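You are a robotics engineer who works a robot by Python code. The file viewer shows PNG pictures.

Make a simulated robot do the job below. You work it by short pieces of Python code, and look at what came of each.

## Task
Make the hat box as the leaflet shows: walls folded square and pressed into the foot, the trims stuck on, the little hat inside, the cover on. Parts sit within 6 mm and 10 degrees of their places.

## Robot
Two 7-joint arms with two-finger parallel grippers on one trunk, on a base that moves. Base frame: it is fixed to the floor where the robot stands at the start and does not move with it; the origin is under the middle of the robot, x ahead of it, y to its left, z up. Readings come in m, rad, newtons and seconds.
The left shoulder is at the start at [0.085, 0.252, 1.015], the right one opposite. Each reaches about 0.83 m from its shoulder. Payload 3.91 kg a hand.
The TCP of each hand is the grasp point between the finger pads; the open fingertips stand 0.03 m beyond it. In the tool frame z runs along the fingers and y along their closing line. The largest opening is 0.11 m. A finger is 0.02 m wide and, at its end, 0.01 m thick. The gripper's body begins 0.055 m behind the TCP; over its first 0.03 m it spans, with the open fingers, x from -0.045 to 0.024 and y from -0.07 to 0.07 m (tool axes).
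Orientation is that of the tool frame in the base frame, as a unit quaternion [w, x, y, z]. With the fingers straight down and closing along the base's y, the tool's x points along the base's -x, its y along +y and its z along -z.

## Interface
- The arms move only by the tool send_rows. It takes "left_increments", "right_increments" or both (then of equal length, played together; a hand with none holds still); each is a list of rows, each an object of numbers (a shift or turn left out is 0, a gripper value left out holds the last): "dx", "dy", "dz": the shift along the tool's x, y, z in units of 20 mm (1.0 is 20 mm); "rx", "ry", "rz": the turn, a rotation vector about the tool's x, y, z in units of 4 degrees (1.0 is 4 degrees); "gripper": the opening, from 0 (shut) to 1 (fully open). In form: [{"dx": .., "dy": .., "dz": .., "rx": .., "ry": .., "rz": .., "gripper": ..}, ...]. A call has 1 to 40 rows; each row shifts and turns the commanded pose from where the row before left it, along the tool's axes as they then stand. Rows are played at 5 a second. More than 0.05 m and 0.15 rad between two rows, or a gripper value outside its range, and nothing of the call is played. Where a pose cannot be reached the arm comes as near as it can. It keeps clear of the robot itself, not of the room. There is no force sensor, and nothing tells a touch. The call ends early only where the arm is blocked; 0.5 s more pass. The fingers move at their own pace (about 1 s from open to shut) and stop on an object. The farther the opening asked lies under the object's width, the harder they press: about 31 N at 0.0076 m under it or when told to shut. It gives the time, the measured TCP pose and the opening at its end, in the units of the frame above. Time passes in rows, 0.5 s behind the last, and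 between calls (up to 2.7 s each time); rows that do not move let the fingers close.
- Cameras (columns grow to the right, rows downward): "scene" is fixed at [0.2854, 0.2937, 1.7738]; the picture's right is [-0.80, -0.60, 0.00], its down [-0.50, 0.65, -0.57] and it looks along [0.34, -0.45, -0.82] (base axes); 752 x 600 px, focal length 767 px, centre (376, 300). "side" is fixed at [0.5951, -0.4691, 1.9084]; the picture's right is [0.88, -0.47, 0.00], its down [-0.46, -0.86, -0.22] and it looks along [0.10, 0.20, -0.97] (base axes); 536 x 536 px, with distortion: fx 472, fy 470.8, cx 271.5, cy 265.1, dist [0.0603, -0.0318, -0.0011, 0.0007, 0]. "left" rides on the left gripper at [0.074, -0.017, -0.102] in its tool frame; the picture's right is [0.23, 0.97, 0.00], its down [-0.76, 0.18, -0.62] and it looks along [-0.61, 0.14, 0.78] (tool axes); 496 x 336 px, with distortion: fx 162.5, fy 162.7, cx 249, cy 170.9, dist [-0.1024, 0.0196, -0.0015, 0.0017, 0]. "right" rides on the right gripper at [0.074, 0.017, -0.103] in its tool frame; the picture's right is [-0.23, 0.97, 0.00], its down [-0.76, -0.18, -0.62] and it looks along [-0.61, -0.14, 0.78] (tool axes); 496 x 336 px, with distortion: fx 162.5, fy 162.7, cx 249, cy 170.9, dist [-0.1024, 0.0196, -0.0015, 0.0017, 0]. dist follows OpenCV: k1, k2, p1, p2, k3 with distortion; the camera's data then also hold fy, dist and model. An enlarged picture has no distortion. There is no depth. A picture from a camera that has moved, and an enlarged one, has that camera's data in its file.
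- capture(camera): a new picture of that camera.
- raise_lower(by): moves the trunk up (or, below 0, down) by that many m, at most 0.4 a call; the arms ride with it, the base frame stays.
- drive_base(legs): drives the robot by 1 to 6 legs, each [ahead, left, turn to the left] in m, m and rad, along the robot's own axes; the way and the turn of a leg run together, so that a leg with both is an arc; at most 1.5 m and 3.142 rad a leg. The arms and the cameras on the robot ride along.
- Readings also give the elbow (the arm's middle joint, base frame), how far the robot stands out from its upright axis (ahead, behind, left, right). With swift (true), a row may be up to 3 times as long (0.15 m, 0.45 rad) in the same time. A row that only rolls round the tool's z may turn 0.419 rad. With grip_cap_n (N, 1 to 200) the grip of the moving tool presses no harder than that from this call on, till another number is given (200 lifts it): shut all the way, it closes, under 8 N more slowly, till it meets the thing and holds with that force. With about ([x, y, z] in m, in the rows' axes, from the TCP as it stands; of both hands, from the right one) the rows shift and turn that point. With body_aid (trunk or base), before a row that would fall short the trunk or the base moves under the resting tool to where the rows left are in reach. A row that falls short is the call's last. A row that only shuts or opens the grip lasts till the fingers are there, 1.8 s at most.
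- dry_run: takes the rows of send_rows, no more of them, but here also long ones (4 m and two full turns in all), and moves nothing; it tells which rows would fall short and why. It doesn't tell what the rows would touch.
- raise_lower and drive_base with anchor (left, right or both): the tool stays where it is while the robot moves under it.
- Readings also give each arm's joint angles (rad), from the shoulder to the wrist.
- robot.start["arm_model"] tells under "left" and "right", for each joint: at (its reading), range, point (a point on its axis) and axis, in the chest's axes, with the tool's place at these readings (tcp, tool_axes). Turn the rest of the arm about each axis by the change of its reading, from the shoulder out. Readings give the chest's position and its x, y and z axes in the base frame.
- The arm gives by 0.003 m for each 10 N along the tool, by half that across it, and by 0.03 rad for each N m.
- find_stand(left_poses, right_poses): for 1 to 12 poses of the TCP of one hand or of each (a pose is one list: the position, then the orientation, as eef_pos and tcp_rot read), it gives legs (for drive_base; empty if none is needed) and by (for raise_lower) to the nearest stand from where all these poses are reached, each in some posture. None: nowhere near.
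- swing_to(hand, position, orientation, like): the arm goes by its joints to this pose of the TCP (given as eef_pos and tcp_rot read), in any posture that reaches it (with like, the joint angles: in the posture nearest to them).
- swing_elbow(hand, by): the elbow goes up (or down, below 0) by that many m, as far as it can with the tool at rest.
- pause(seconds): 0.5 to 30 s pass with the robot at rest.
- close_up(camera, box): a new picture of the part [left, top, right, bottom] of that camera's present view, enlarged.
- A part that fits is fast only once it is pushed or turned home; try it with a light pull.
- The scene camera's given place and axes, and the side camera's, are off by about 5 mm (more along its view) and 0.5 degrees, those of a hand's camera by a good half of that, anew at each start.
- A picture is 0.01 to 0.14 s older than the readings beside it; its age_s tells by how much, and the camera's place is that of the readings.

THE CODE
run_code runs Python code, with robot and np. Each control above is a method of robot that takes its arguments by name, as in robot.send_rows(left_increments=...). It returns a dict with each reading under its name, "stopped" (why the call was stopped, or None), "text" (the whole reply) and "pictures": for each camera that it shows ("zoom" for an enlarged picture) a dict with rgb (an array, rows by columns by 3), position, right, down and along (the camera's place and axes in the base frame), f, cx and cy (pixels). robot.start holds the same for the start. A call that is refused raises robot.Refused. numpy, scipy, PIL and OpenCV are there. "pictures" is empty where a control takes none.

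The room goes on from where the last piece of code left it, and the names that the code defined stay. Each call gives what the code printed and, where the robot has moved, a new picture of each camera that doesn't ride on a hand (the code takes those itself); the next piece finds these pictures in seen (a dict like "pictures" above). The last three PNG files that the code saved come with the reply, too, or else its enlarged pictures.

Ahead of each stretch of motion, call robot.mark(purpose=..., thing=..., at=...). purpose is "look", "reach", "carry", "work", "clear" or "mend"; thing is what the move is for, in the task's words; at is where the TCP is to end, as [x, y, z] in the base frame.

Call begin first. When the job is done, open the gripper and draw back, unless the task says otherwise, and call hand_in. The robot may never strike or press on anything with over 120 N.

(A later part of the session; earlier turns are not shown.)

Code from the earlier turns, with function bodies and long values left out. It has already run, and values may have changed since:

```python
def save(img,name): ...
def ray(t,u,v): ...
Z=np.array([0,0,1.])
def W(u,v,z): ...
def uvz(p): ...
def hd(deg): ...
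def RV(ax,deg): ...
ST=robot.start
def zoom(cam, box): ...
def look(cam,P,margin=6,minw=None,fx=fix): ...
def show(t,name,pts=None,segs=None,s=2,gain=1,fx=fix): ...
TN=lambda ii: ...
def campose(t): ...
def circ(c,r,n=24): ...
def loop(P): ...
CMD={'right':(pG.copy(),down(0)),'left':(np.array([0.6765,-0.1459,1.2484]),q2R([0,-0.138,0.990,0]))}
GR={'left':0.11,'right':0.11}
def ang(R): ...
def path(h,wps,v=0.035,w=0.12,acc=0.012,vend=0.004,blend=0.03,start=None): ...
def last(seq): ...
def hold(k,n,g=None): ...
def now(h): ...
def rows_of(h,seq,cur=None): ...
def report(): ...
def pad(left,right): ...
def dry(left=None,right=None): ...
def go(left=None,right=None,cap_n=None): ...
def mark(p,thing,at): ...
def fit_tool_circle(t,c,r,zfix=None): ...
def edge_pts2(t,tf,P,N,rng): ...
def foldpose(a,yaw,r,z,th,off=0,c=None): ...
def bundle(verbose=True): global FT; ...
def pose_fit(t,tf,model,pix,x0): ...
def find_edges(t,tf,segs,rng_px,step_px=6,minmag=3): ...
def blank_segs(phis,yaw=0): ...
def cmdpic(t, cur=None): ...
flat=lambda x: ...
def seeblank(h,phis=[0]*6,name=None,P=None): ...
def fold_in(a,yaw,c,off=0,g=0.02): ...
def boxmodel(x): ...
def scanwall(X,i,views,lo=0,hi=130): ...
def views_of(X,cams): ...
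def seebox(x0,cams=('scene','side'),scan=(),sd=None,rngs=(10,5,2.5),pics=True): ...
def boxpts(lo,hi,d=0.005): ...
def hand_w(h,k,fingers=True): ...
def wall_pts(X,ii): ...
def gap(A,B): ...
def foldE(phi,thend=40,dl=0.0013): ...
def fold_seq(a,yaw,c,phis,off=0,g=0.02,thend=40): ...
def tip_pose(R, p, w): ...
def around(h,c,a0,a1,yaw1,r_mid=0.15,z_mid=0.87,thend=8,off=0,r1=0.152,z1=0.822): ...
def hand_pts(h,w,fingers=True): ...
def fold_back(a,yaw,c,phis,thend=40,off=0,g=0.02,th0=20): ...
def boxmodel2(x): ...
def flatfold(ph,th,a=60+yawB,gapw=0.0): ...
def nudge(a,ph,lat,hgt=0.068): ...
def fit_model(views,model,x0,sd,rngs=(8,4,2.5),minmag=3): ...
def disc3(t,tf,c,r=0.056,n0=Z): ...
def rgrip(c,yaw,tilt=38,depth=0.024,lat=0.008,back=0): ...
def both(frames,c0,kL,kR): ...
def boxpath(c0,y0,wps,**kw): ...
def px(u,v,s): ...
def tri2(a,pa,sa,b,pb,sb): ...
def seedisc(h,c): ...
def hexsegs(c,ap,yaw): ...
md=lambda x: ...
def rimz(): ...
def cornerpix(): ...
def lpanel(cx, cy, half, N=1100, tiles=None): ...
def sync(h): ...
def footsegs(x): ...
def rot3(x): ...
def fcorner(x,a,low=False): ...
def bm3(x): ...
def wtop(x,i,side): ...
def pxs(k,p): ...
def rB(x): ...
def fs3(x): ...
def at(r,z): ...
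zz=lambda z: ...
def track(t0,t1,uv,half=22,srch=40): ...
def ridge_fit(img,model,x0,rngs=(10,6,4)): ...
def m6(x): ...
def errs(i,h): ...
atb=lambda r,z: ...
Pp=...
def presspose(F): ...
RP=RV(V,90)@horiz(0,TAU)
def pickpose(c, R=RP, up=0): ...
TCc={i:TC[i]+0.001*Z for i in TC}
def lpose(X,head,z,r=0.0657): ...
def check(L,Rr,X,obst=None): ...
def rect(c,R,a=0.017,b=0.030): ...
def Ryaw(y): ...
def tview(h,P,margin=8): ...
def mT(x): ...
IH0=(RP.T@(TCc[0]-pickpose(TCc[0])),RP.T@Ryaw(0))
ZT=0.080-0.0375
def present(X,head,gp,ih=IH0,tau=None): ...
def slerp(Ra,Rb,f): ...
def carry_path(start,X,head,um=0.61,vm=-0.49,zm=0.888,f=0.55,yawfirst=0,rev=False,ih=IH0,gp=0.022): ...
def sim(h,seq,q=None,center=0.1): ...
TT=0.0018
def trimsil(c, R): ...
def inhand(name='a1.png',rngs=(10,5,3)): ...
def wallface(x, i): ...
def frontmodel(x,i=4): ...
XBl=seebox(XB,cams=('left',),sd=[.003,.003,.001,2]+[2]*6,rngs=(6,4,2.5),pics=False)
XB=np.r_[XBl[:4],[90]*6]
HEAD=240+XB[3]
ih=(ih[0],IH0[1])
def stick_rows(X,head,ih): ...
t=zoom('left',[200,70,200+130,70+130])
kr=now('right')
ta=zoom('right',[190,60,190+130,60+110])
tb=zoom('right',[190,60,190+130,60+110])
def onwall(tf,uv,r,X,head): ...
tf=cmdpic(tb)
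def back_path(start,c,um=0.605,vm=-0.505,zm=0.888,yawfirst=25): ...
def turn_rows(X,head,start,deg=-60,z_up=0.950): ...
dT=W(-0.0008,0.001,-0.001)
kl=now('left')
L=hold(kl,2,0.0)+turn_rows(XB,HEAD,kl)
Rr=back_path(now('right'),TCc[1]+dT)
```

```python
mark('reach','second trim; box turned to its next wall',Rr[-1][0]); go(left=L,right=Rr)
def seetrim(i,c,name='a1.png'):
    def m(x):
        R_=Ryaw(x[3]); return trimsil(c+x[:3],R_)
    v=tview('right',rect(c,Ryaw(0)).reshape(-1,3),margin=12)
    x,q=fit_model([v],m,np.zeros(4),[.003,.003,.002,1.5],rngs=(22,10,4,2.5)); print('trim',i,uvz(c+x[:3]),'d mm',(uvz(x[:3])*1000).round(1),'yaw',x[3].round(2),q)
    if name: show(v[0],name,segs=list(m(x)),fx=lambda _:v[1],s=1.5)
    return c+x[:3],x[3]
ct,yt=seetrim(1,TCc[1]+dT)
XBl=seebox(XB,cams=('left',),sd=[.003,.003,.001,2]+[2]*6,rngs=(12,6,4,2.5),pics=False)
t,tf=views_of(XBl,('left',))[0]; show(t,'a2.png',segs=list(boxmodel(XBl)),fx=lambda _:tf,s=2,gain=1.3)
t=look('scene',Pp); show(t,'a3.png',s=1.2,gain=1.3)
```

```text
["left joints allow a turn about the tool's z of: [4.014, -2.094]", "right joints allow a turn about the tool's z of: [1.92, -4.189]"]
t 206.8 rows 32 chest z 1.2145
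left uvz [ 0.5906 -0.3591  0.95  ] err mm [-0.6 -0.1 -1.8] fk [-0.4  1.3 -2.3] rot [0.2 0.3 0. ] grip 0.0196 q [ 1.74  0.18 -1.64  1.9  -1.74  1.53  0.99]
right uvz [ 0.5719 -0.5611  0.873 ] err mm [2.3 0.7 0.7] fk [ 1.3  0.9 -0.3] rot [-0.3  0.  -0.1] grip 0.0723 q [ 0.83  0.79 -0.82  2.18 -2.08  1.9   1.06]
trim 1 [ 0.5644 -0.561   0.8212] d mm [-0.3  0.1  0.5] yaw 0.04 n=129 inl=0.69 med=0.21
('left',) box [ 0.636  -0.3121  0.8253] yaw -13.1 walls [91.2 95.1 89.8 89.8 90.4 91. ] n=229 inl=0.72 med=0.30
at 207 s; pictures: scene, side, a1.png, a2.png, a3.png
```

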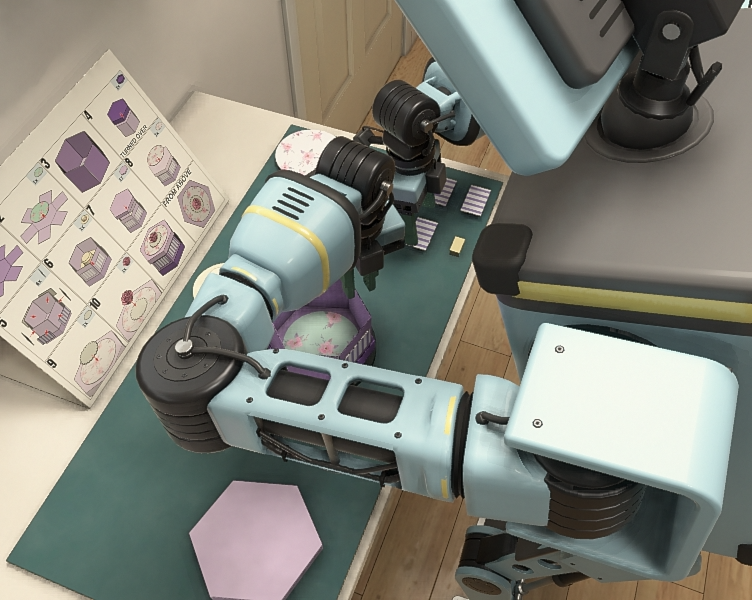

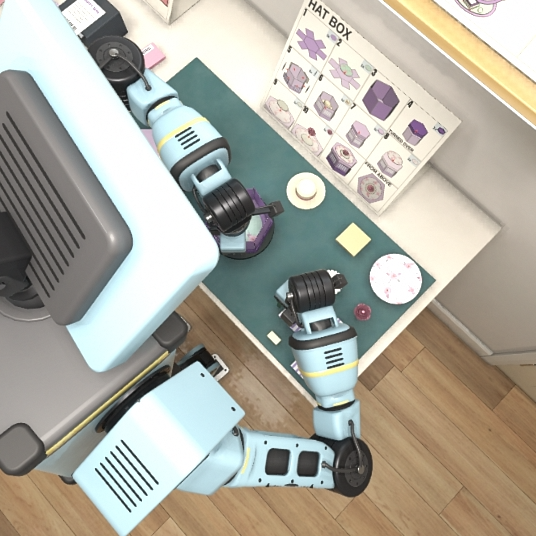

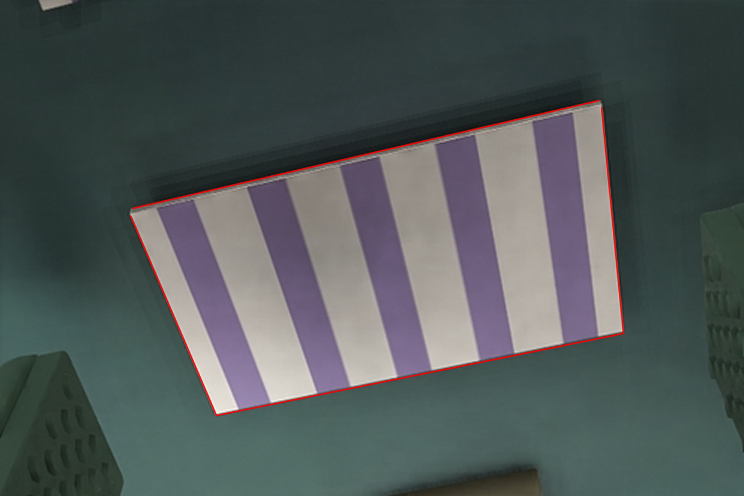

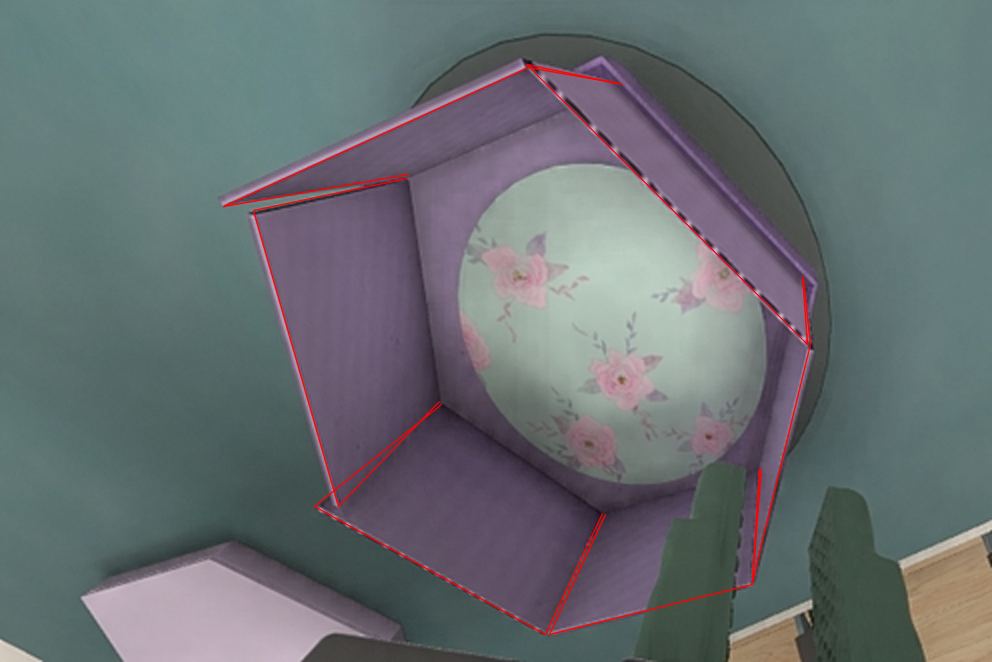

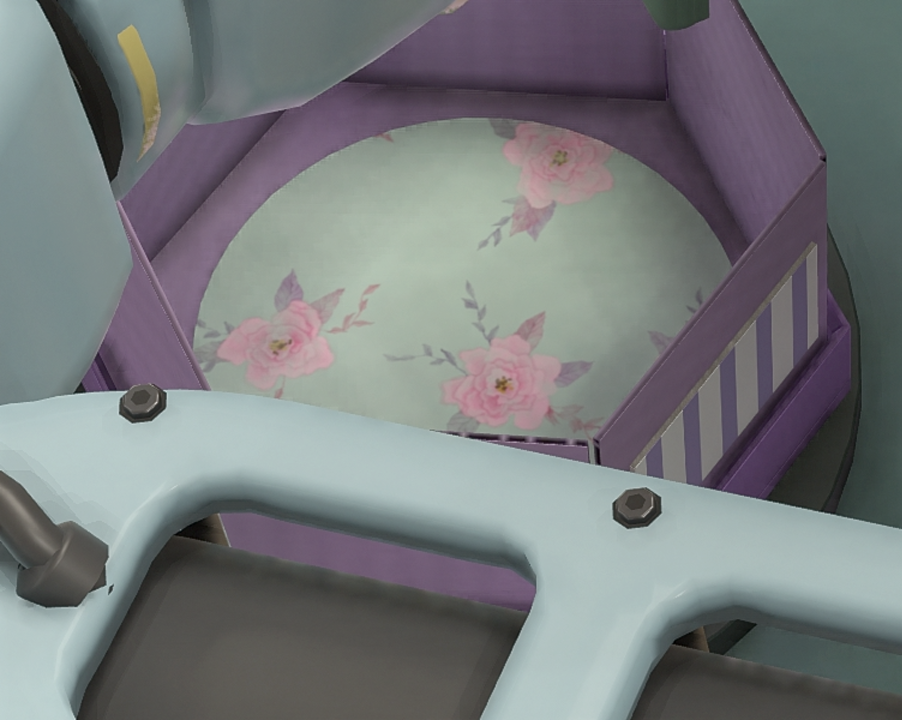

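```python
def pick(ct,yt,name):
    Rk=RV(Z,yt)@RP; pk_=pickpose(ct-0.0003*Z,Rk)
    Rr=path('right',[(pk_,Rk,0.065)],v=0.012,acc=0.008,vend=0.002)
    Rr+=hold(Rr[-1],4,0.057)
    mark('reach',name,pk_); go(right=Rr)
    assert 0.058<ST['right_grip_width']<0.0612, 'grip'
def bring(X,name,um=0.605,vm=-0.505,zm=0.888):
    head=240+X[3]
    Rr=carry_path(now('right'),X,head,um,vm,zm,yawfirst=25)
    pl_,Rl2=lpose(X,head,0.924,0.066)
    s=path('left',[(pl_,Rl2,0.02)],v=0.008,acc=0.004); L=hold(now('left'),len(Rr)-len(s)-1)+s
    S,n=pad(L,Rr); G=[gap(hand_w('left',a),hand_w('right',b)) for a,b in zip(S['left'],S['right'])]
    low=min(hand_w('right',k)[:,2].min() for k in Rr[2:])
    r=robot.dry_run(**{h+'_increments':rows_of(h,s) for h,s in S.items()}); print(min(G),round(low,4),r['text'][:200])
    assert min(G)>=17 and low>0.832 and 'every row' in r['text']
    mark('carry',name,Rr[-1][0]); go(left=L,right=Rr)
def seefront(X,name='a2.png'):
    head=240+X[3]
    def m(d):
        x=X.copy(); x[:3]+=d[0]*hd(head+90)+d[1]*hd(head)+d[2]*Z; B=boxmodel(x)
        S=[B[3*j+1] for j in range(6)]
        n=hd(head); tg=hd(head+90)
        for sg in (-1,1):   # the gaps at the front wall's corners, upper part
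            c=x[:3]+0.0657*n+sg*0.0375*tg; S.append(np.array([c+0.064*Z,c+0.078*Z]))
        return np.array(S)
    v=tview('right',boxmodel(X).reshape(-1,3),margin=8)
    d,q=fit_model([v+([0,1,2,3,4,5],)],m,np.zeros(3),[.003,.0005,.002],rngs=(10,5,2.5)); print('right cam: box lat,rad,z mm',(d*1000).round(1),q)
    if name: show(v[0],name,segs=list(m(d)),fx=lambda _:v[1],s=2,gain=1.4)
    x=X.copy(); x[:3]+=d[0]*hd(head+90)+d[2]*Z; return x
XB=np.r_[XBl[:2],0.8234,XBl[3],XBl[4:]]; HEAD=240+XB[3]
pick(ct,yt,'second trim'); bring(XB,'second trim')
ih=inhand()
XBl=seebox(XB,cams=('left',),sd=[.002,.002,.001,1]+[2]*6,rngs=(6,4,2.5),pics=False)
XR=seefront(XBl)
p,R=CMD['right']; cw,Rw=p+R@ih[0],R@ih[1]
v=tview('left',np.vstack([rect(cw,Rw).reshape(-1,3),wallface(XBl,4).reshape(-1,3)]))
show(v[0],'a3.png',segs=list(rect(cw-TT*Rw[:,2],Rw))+[rect(cw,Rw)[0]]+list(wallface(XBl,4)),fx=lambda _:v[1],s=2,gain=1.5)
```

```text
["right joints allow a turn about the tool's z of: [2.094, -4.189]"]
t 209.2 rows 8 chest z 1.2146
left uvz [ 0.5906 -0.3591  0.95  ] err mm [-0.7  0.1 -1.9] fk [-0.4  1.3 -2.1] rot [ 0.2  0.3 -0.1] grip 0.0196 q [ 1.74  0.18 -1.64  1.9  -1.74  1.53  0.98]
right uvz [ 0.5716 -0.561   0.8481] err mm [ 0.3 -0.7  2.2] fk [ 1.3 -0.7  0.3] rot [-0.3  0.  -0. ] grip 0.0594 q [ 0.87  0.83 -0.94  2.14 -2.09  1.78  1.06]
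23 0.8362 every row is in reach
["left joints allow a turn about the tool's z of: [4.014, -2.269]", "right joints allow a turn about the tool's z of: [3.142, -2.967]"]
t 214.1 rows 22 chest z 1.2164
left uvz [ 0.5909 -0.3603  0.924 ] err mm [-0.5  0.5 -0.3] fk [-0.1  0.6 -0.4] rot [ 0.2  0.3 -0.4] grip 0.0196 q [ 1.7   0.17 -1.68  1.88 -1.79  1.5   0.97]
right uvz [ 0.5562 -0.3973  0.8731] err mm [ 0.7 -0.4  1.1] fk [ 1.7 -0.9  1.6] rot [-0.   0.2  0.2] grip 0.0594 q [-0.01  0.6  -0.65  2.2  -2.88  0.13 -0.02]
in hand mm [ 0.3 -0.  -0.1] rot z,u,v [-0.4  0.4 -1.4] n=126 inl=0.93 med=0.05
('left',) box [ 0.6354 -0.3119  0.8245] yaw -12.7 walls [91.3 95.3 90.  91.6 89.7 90.9] n=244 inl=0.64 med=0.36
right cam: box lat,rad,z mm [-2.7  1.  -0.9] n=71 inl=0.76 med=0.31
at 214 s; pictures: scene, side, a1.png, a2.png, a3.png
```

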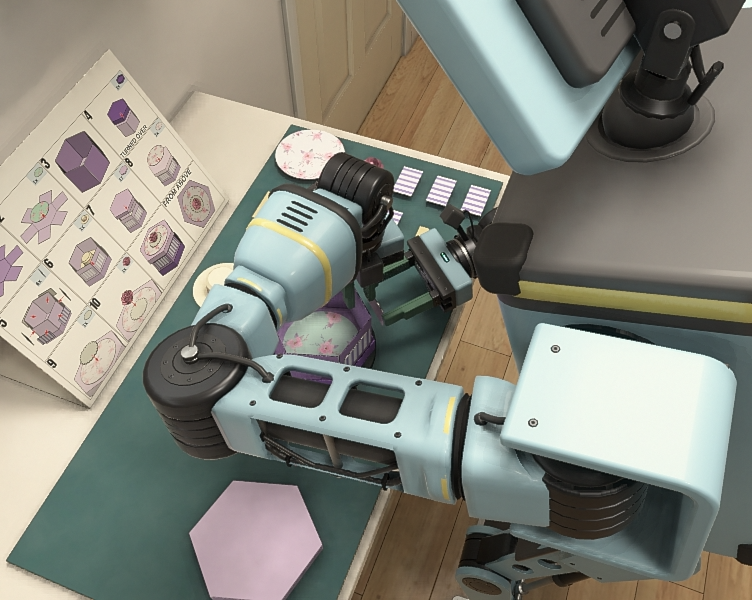

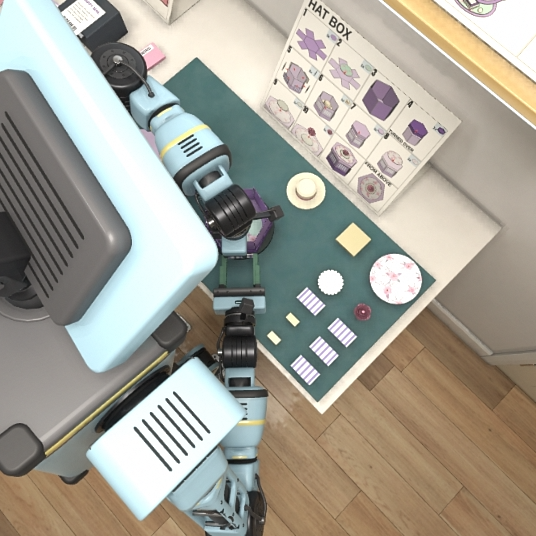

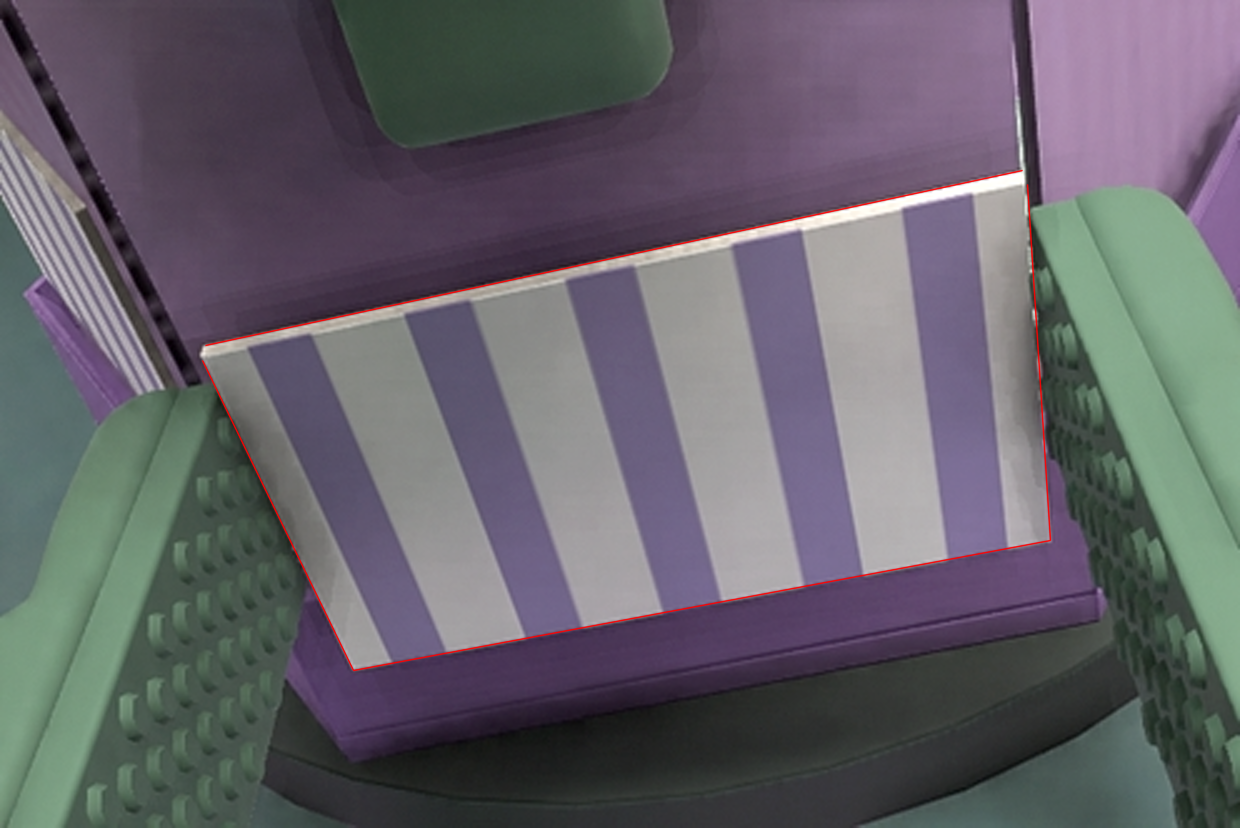

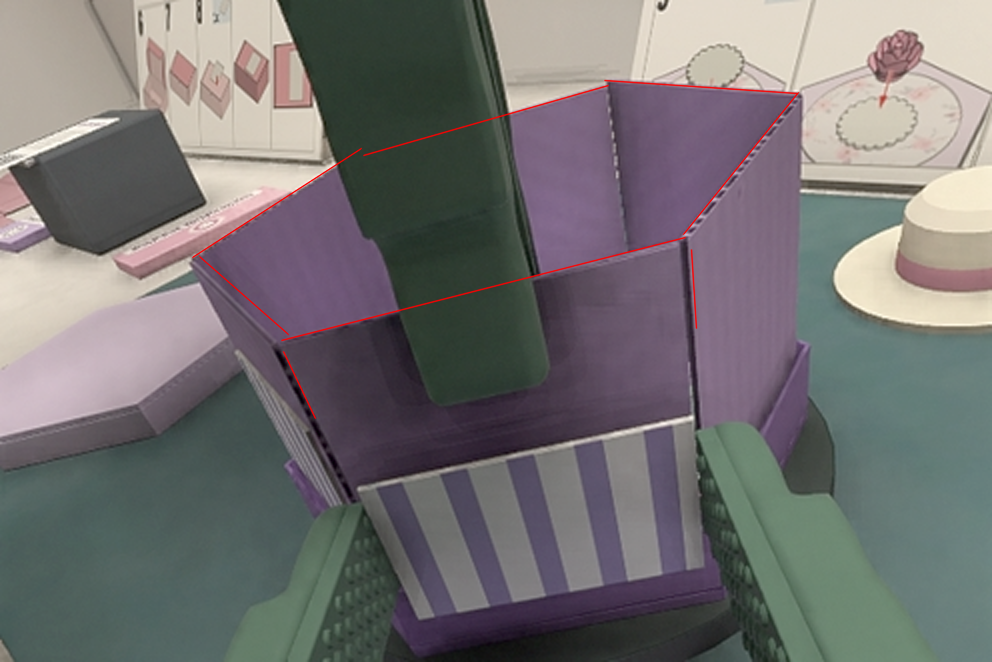

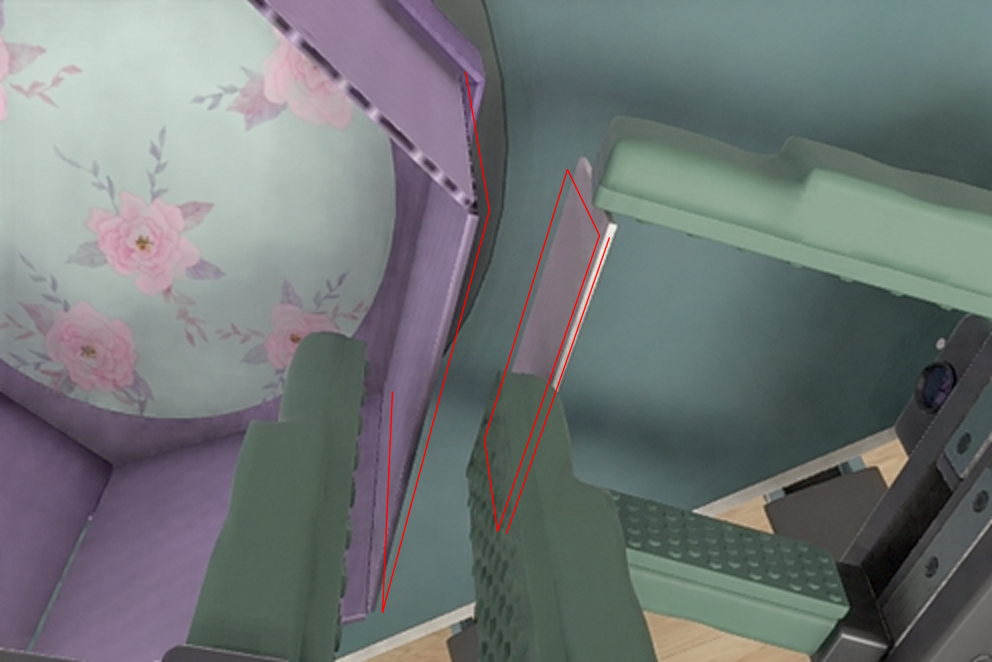

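```python
def stick(XL,XR,ih,name):
    head=240+XL[3]; n=hd(head)
    tgt=XR[:3]+(0.0675+TT)*n+ZT*Z; Rn_=present(XL,head,0)[1]; pt=tgt-Rn_@ih[0]
    Rr=path('right',[(pt,Rn_,GR['right'])],v=0.008,acc=0.005,vend=0.002)
    pl_,Rl2=lpose(XL,head,XL[2]+ZT-0.009+0.03,0.0662)
    L=hold(now('left'),len(Rr)-1)+path('left',[(pl_,Rl2,0.018)],v=0.014,acc=0.010,vend=0.004)
    L+=[(pl_,Rl2,0.011),(pl_,Rl2,0.007)]+hold((pl_,Rl2,0.0),3)
    mark('work',name,pt); go(left=L,right=Rr)
    t=zoom('right',[180,60,180+150,60+110]); show(t,'a1.png',s=2,gain=1.4)
    assert ST['left_grip_width']<0.003
def nextround(XL,i,name,um=0.605,vm=-0.505):
    global HEAD
    HEAD=240+XL[3]; kr=now('right'); kl=now('left')
    Rr=hold(kr,2,0.068); k1=(kr[0]+0.020*hd(HEAD)+0.002*Z,kr[1],0.072)
    Rr+=path('right',[k1],v=0.012,acc=0.008,vend=0.008,start=Rr[-1]); Rr+=back_path(k1,TCc[i]+dT,um,vm)
    Xn_=XL.copy(); Xn_[3]=-13.3
    L=hold(kl,5)+turn_rows(XL,240+Xn_[3],kl,deg=-60+(Xn_[3]-XL[3]))
    S,n=pad(L,Rr); G=[gap(hand_w('left',a),hand_w('right',b)) for a,b in zip(S['left'],S['right'])]
    low=min(hand_w('right',k)[:,2].min() for k in Rr[4:])
    r=robot.dry_run(**{h+'_increments':rows_of(h,s) for h,s in S.items()}); print(n,min(G),round(low,4),r['text'][:200])
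    assert min(G)>=15 and low>0.832 and 'every row' in r['text']
    mark('reach',name+'; box turned to its next wall',Rr[-1][0]); go(left=L,right=Rr)
    ct,yt=seetrim(i,TCc[i]+dT,'a2.png')
    Xn_[4:]=np.roll(XL[4:],-1)
    X=seebox(Xn_,cams=('left',),sd=[.003,.003,.001,2]+[2]*6,rngs=(12,6,4,2.5),pics=False); X[2]=0.8236
    t=look('scene',Pp); show(t,'a3.png',s=1.2,gain=1.3)
    return ct,yt,X
stick(XBl,XR,ih,'second trim')
ct,yt,XB=nextround(XBl,2,'third trim',0.615,-0.505)
```

```text
["left joints allow a turn about the tool's z of: [4.014, -2.269]", "right joints allow a turn about the tool's z of: [2.793, -2.967]"]
t 217.1 rows 12 chest z 1.2166
left uvz [ 0.5906 -0.3605  0.888 ] err mm [-0.5  0.6 -1.9] fk [ 1.6  0.7 -0.5] rot [ 0.4  0.3 -0.2] grip 0.0016 q [ 1.64  0.16 -1.73  1.83 -1.86  1.45  0.97]
right uvz [ 0.5679 -0.3811  0.8729] err mm [ 1.1 -1.1 -0.7] fk [ 1.4 -1.   0.4] rot [0.  0.2 0.1] grip 0.0594 q [ 0.02  0.52 -0.64  2.16 -2.66  0.18 -0.27]
35 20 0.838 every row is in reach
["left joints allow a turn about the tool's z of: [4.014, -2.094]", "right joints allow a turn about the tool's z of: [2.094, -4.014]"]
t 224.7 rows 35 chest z 1.2163
left uvz [ 0.5902 -0.3599  0.95  ] err mm [-1.4  0.8 -1.7] fk [ 0.   0.4 -0.7] rot [ 0.4  0.4 -0.2] grip 0.0184 q [ 1.79  0.17 -1.7   1.9  -1.7   1.48  0.99]
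right uvz [ 0.632  -0.5612  0.873 ] err mm [ 2.7 -1.3  0.1] fk [ 2.3 -1.7  0.7] rot [0.1 0.1 0.3] grip 0.0723 q [ 0.96  0.73 -0.86  1.96 -2.06  1.87  0.94]
trim 2 [ 0.6239 -0.5598  0.8212] d mm [-0.9  1.4  0.5] yaw -0.34 n=128 inl=0.69 med=0.23
('left',) box [ 0.6363 -0.311   0.828 ] yaw -13.3 walls [96.1 91.7 91.5 91.1 90.5 90.4] n=239 inl=0.71 med=0.27
at 225 s; pictures: scene, side, a1.png, a2.png, a3.png
```

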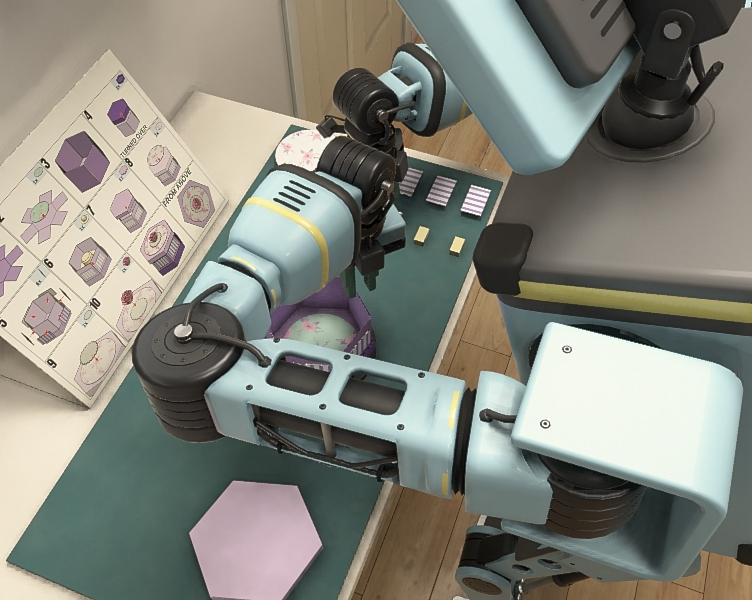

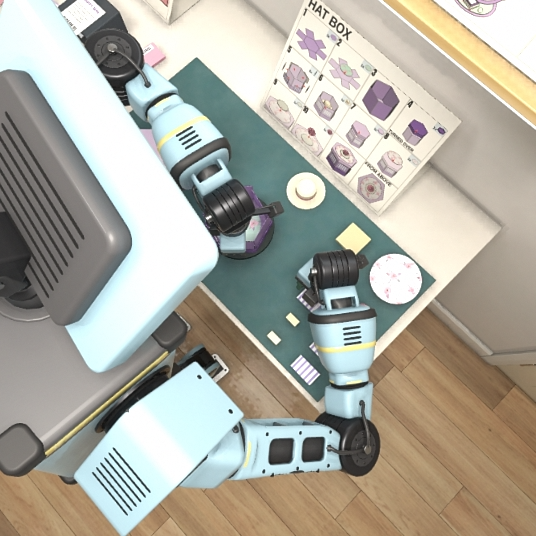

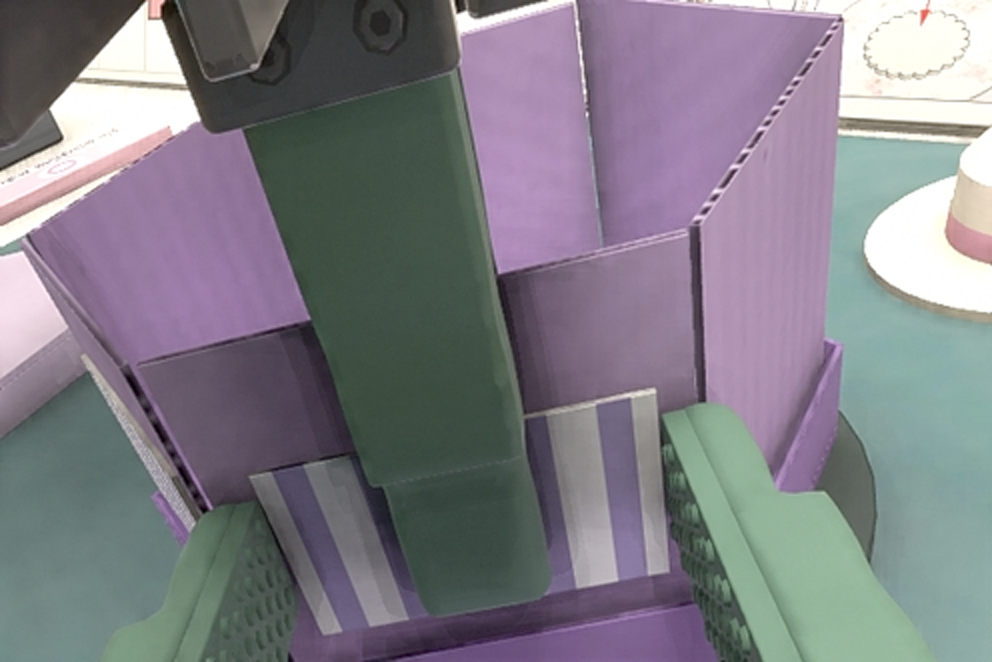

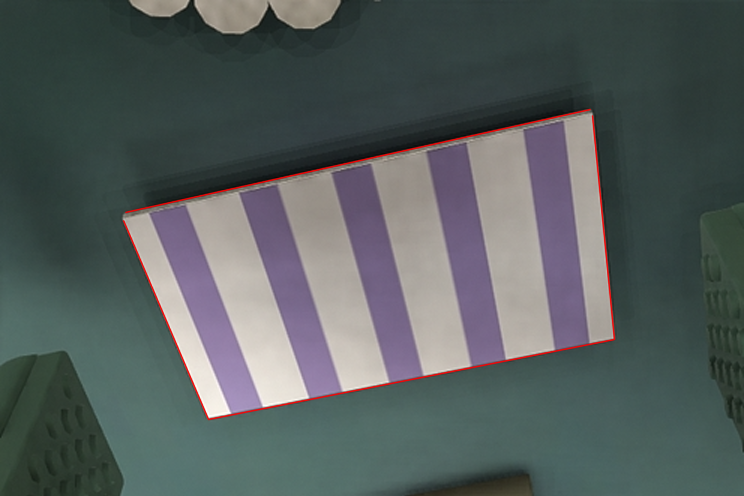

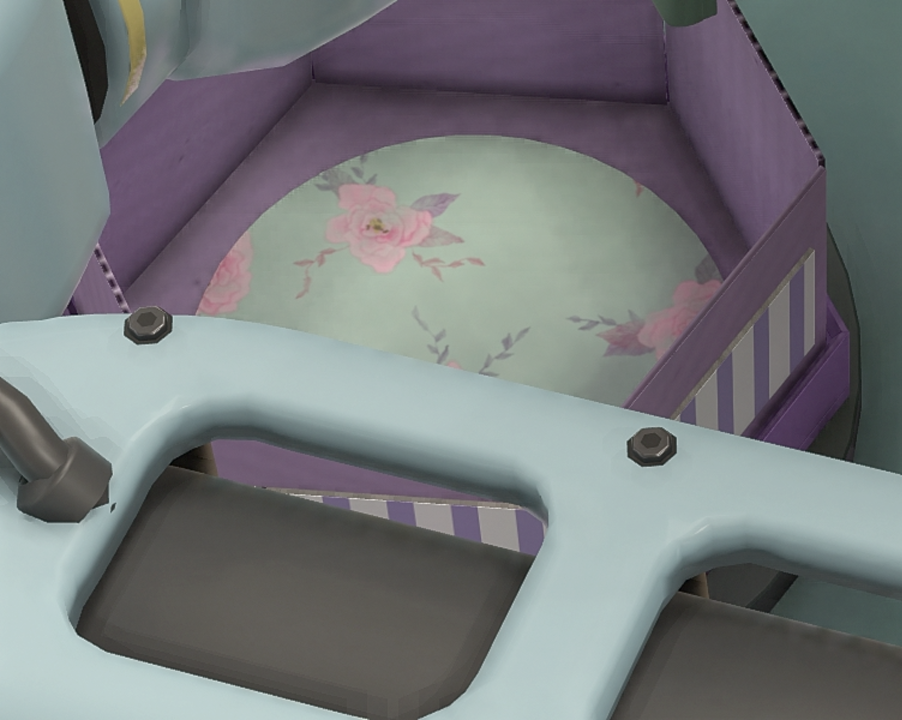

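```python
def leftfit(X):
    x=X.copy(); x[2]=0.8248
    return seebox(x,cams=('left',),sd=[.002,.002,.0001,1]+[2]*6,rngs=(8,4,2.5),pics=False)
def measure(X):
    ih=inhand('a1.png'); XL=leftfit(X); XR=seefront(XL)
    p,R=CMD['right']; cw,Rw=p+R@ih[0],R@ih[1]
    v=tview('left',np.vstack([rect(cw,Rw).reshape(-1,3),boxmodel(XL).reshape(-1,3)]))
    show(v[0],'a3.png',segs=list(rect(cw-TT*Rw[:,2],Rw))+[rect(cw,Rw)[0]]+list(boxmodel(XL)),fx=lambda _:v[1],s=2.2,gain=1.4)
    return ih,XL,XR
pick(ct,yt,'third trim'); bring(XB,'third trim',0.62,-0.505)
ih,XL,XR=measure(XB)
```

```text
["right joints allow a turn about the tool's z of: [2.094, -4.014]"]
t 227.4 rows 8 chest z 1.2161
left uvz [ 0.5902 -0.3599  0.95  ] err mm [-1.4  0.8 -1.6] fk [-0.3  0.4 -1. ] rot [ 0.4  0.4 -0.3] grip 0.0184 q [ 1.79  0.17 -1.7   1.9  -1.7   1.48  0.99]
right uvz [ 0.6311 -0.5598  0.8481] err mm [ 2.2 -1.6  1.1] fk [ 2.5 -1.5  0.8] rot [-0.1 -0.1  0.2] grip 0.0597 q [ 0.98  0.75 -0.95  1.93 -2.07  1.78  0.95]
23 0.8364 every row is in reach
["left joints allow a turn about the tool's z of: [4.014, -2.269]", "right joints allow a turn about the tool's z of: [2.967, -2.967]"]
t 232.3 rows 22 chest z 1.2166
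left uvz [ 0.591 -0.359  0.924] err mm [-0.7  0.6 -1.7] fk [-0.7  1.1 -1.5] rot [ 0.4  0.4 -0.3] grip 0.0184 q [ 1.75  0.17 -1.74  1.88 -1.75  1.44  0.98]
right uvz [ 0.5562 -0.3959  0.8733] err mm [0.7 0.2 0.2] fk [ 1.5 -0.1  0.7] rot [ 0.1 -0.  -0.1] grip 0.0597 q [-0.02  0.58 -0.64  2.19 -2.88  0.14 -0.04]
in hand mm [-0.1  0.   0.2] rot z,u,v [-0.   0.4 -0.9] n=126 inl=0.92 med=0.04
('left',) box [ 0.636  -0.3105  0.8249] yaw -13.1 walls [95.4 89.9 89.4 91.6 89.6 90.4] n=237 inl=0.65 med=0.38
right cam: box lat,rad,z mm [-2.8  0.6 -2. ] n=73 inl=0.67 med=0.36
at 232 s; pictures: scene, side, a1.png, a2.png, a3.png
```

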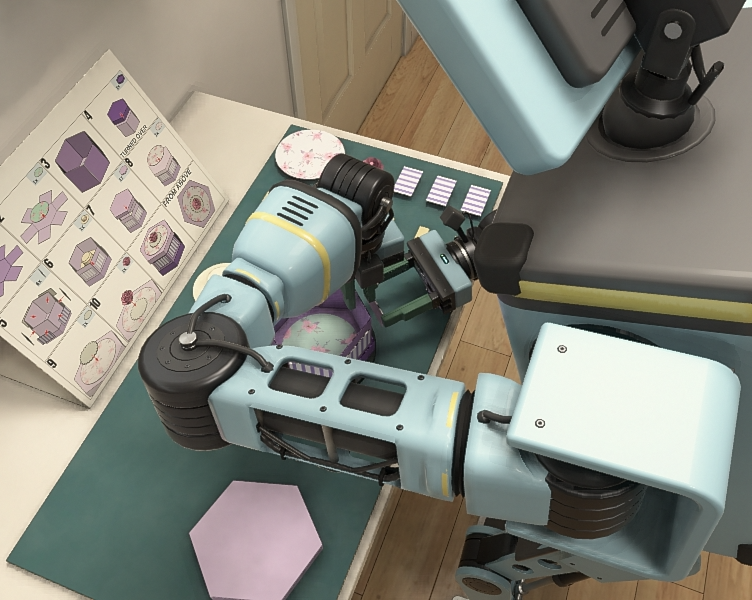

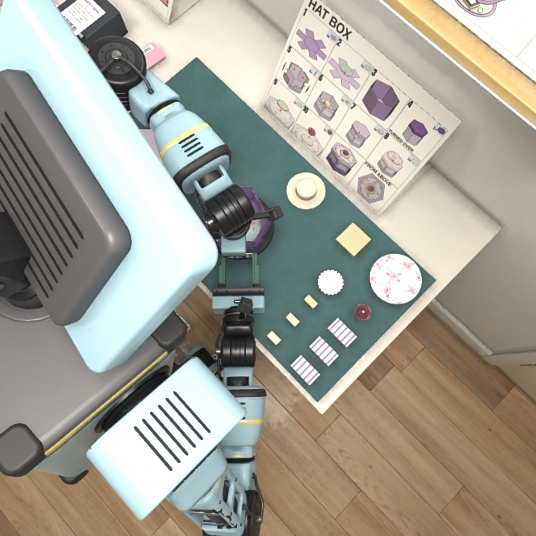

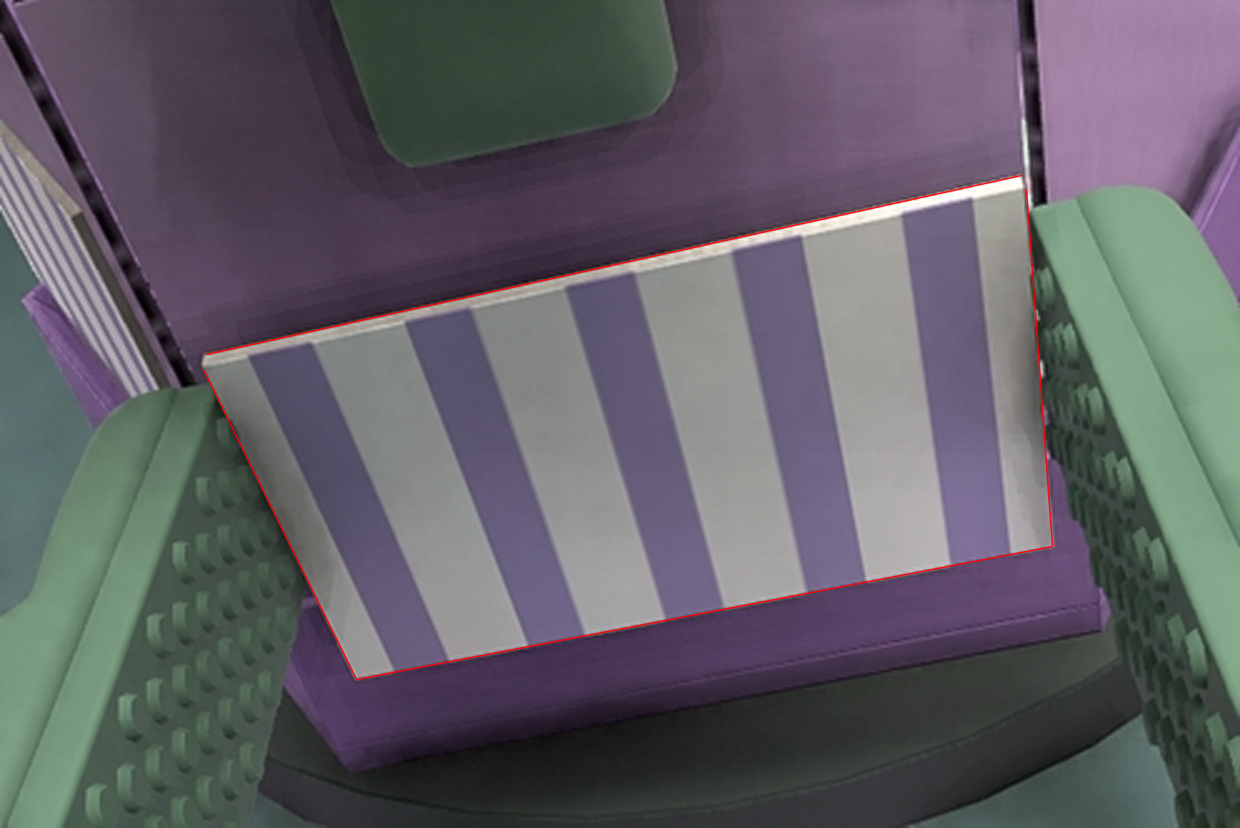

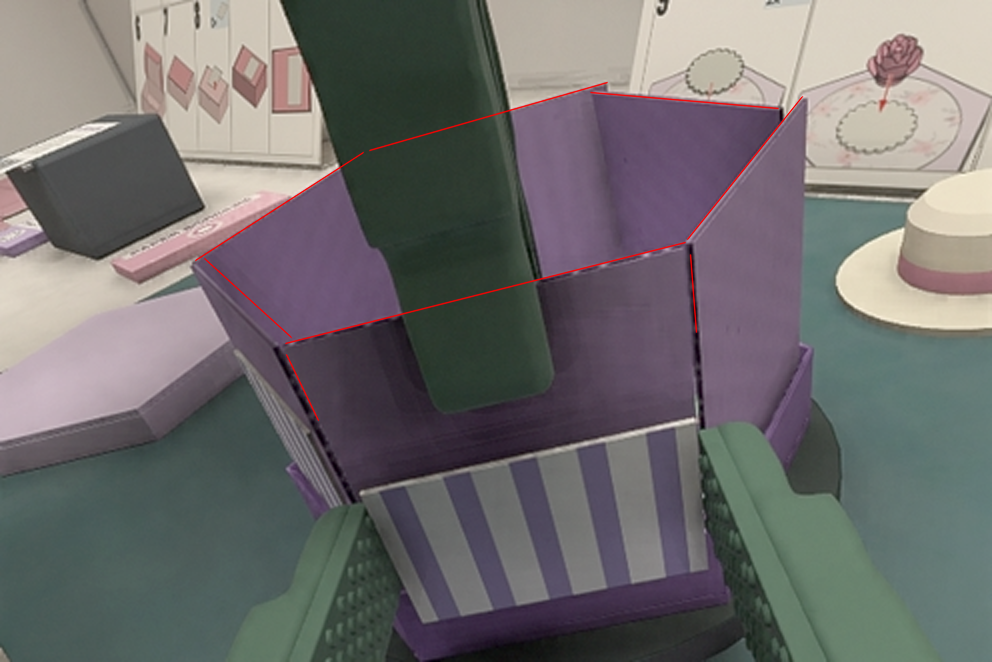

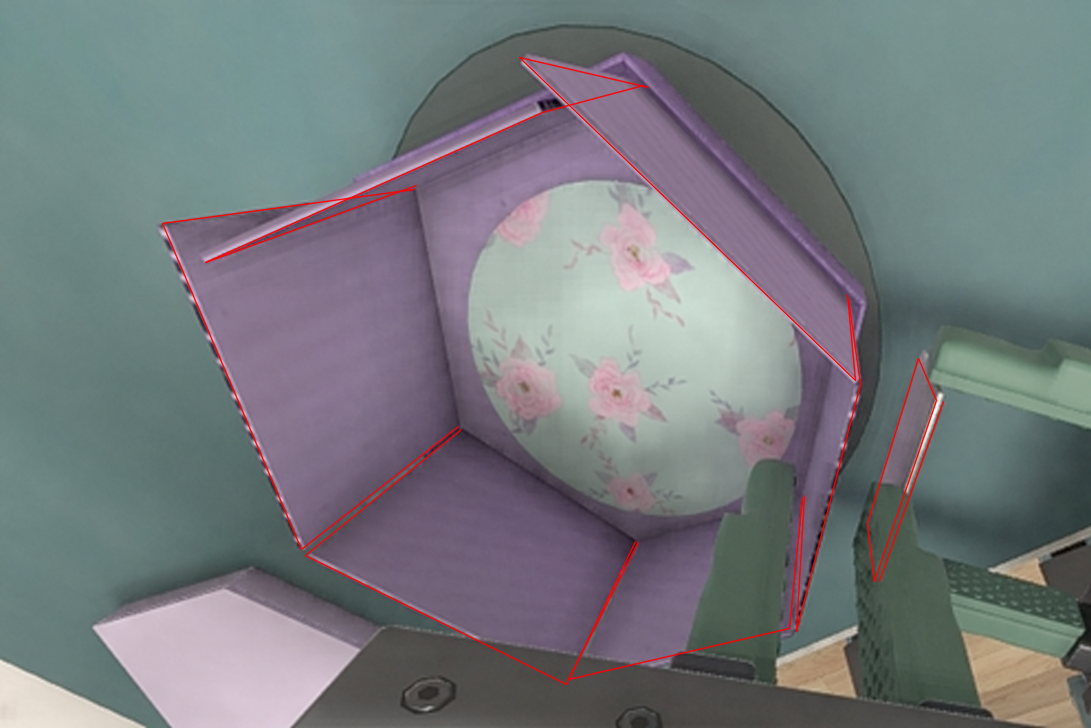

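```python
stick(XL,XR,ih,'third trim')
ct,yt,XB=nextround(XL,5,'fourth trim',0.615,-0.53)
```

```text
["left joints allow a turn about the tool's z of: [4.014, -2.269]", "right joints allow a turn about the tool's z of: [2.618, -2.793]"]
t 235.6 rows 12 chest z 1.2169
left uvz [ 0.5908 -0.3588  0.8884] err mm [-0.3  0.6 -0.7] fk [-0.  1. -1.] rot [0.4 0.2 0.2] grip 0.0016 q [ 1.69  0.16 -1.78  1.84 -1.82  1.4   0.98]
right uvz [ 0.5681 -0.3789  0.8727] err mm [-0.2 -2.5  0.4] fk [ 1.3 -2.   1. ] rot [0.1 0.  0.4] grip 0.0596 q [ 0.01  0.51 -0.64  2.16 -2.67  0.18 -0.27]
35 20 0.8378 every row is in reach
["left joints allow a turn about the tool's z of: [4.014, -1.92]", "right joints allow a turn about the tool's z of: [2.269, -3.665]"]
t 243.2 rows 35 chest z 1.2164
left uvz [ 0.5908 -0.3585  0.95  ] err mm [-0.4  0.2 -1.4] fk [-0.1  0.2 -1.8] rot [ 0.4  0.2 -0.2] grip 0.0197 q [ 1.85  0.16 -1.76  1.9  -1.66  1.41  1.  ]
right uvz [ 0.6319 -0.6611  0.8729] err mm [ 0.5 -1.1 -0.9] fk [ 1.1 -0.8 -0.6] rot [ 0.1  0.1 -0. ] grip 0.0722 q [ 0.81  0.91 -0.65  1.94 -2.03  1.83  0.7 ]
trim 5 [ 0.6251 -0.6603  0.8216] d mm [0.4 0.9 0.9] yaw -0.09 n=128 inl=0.69 med=0.22
('left',) box [ 0.6366 -0.3091  0.8266] yaw -13.0 walls [90.8 91.  91.3 91.1 90.  94.8] n=248 inl=0.62 med=0.43
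at 243 s; pictures: scene, side, a1.png, a2.png, a3.png
```

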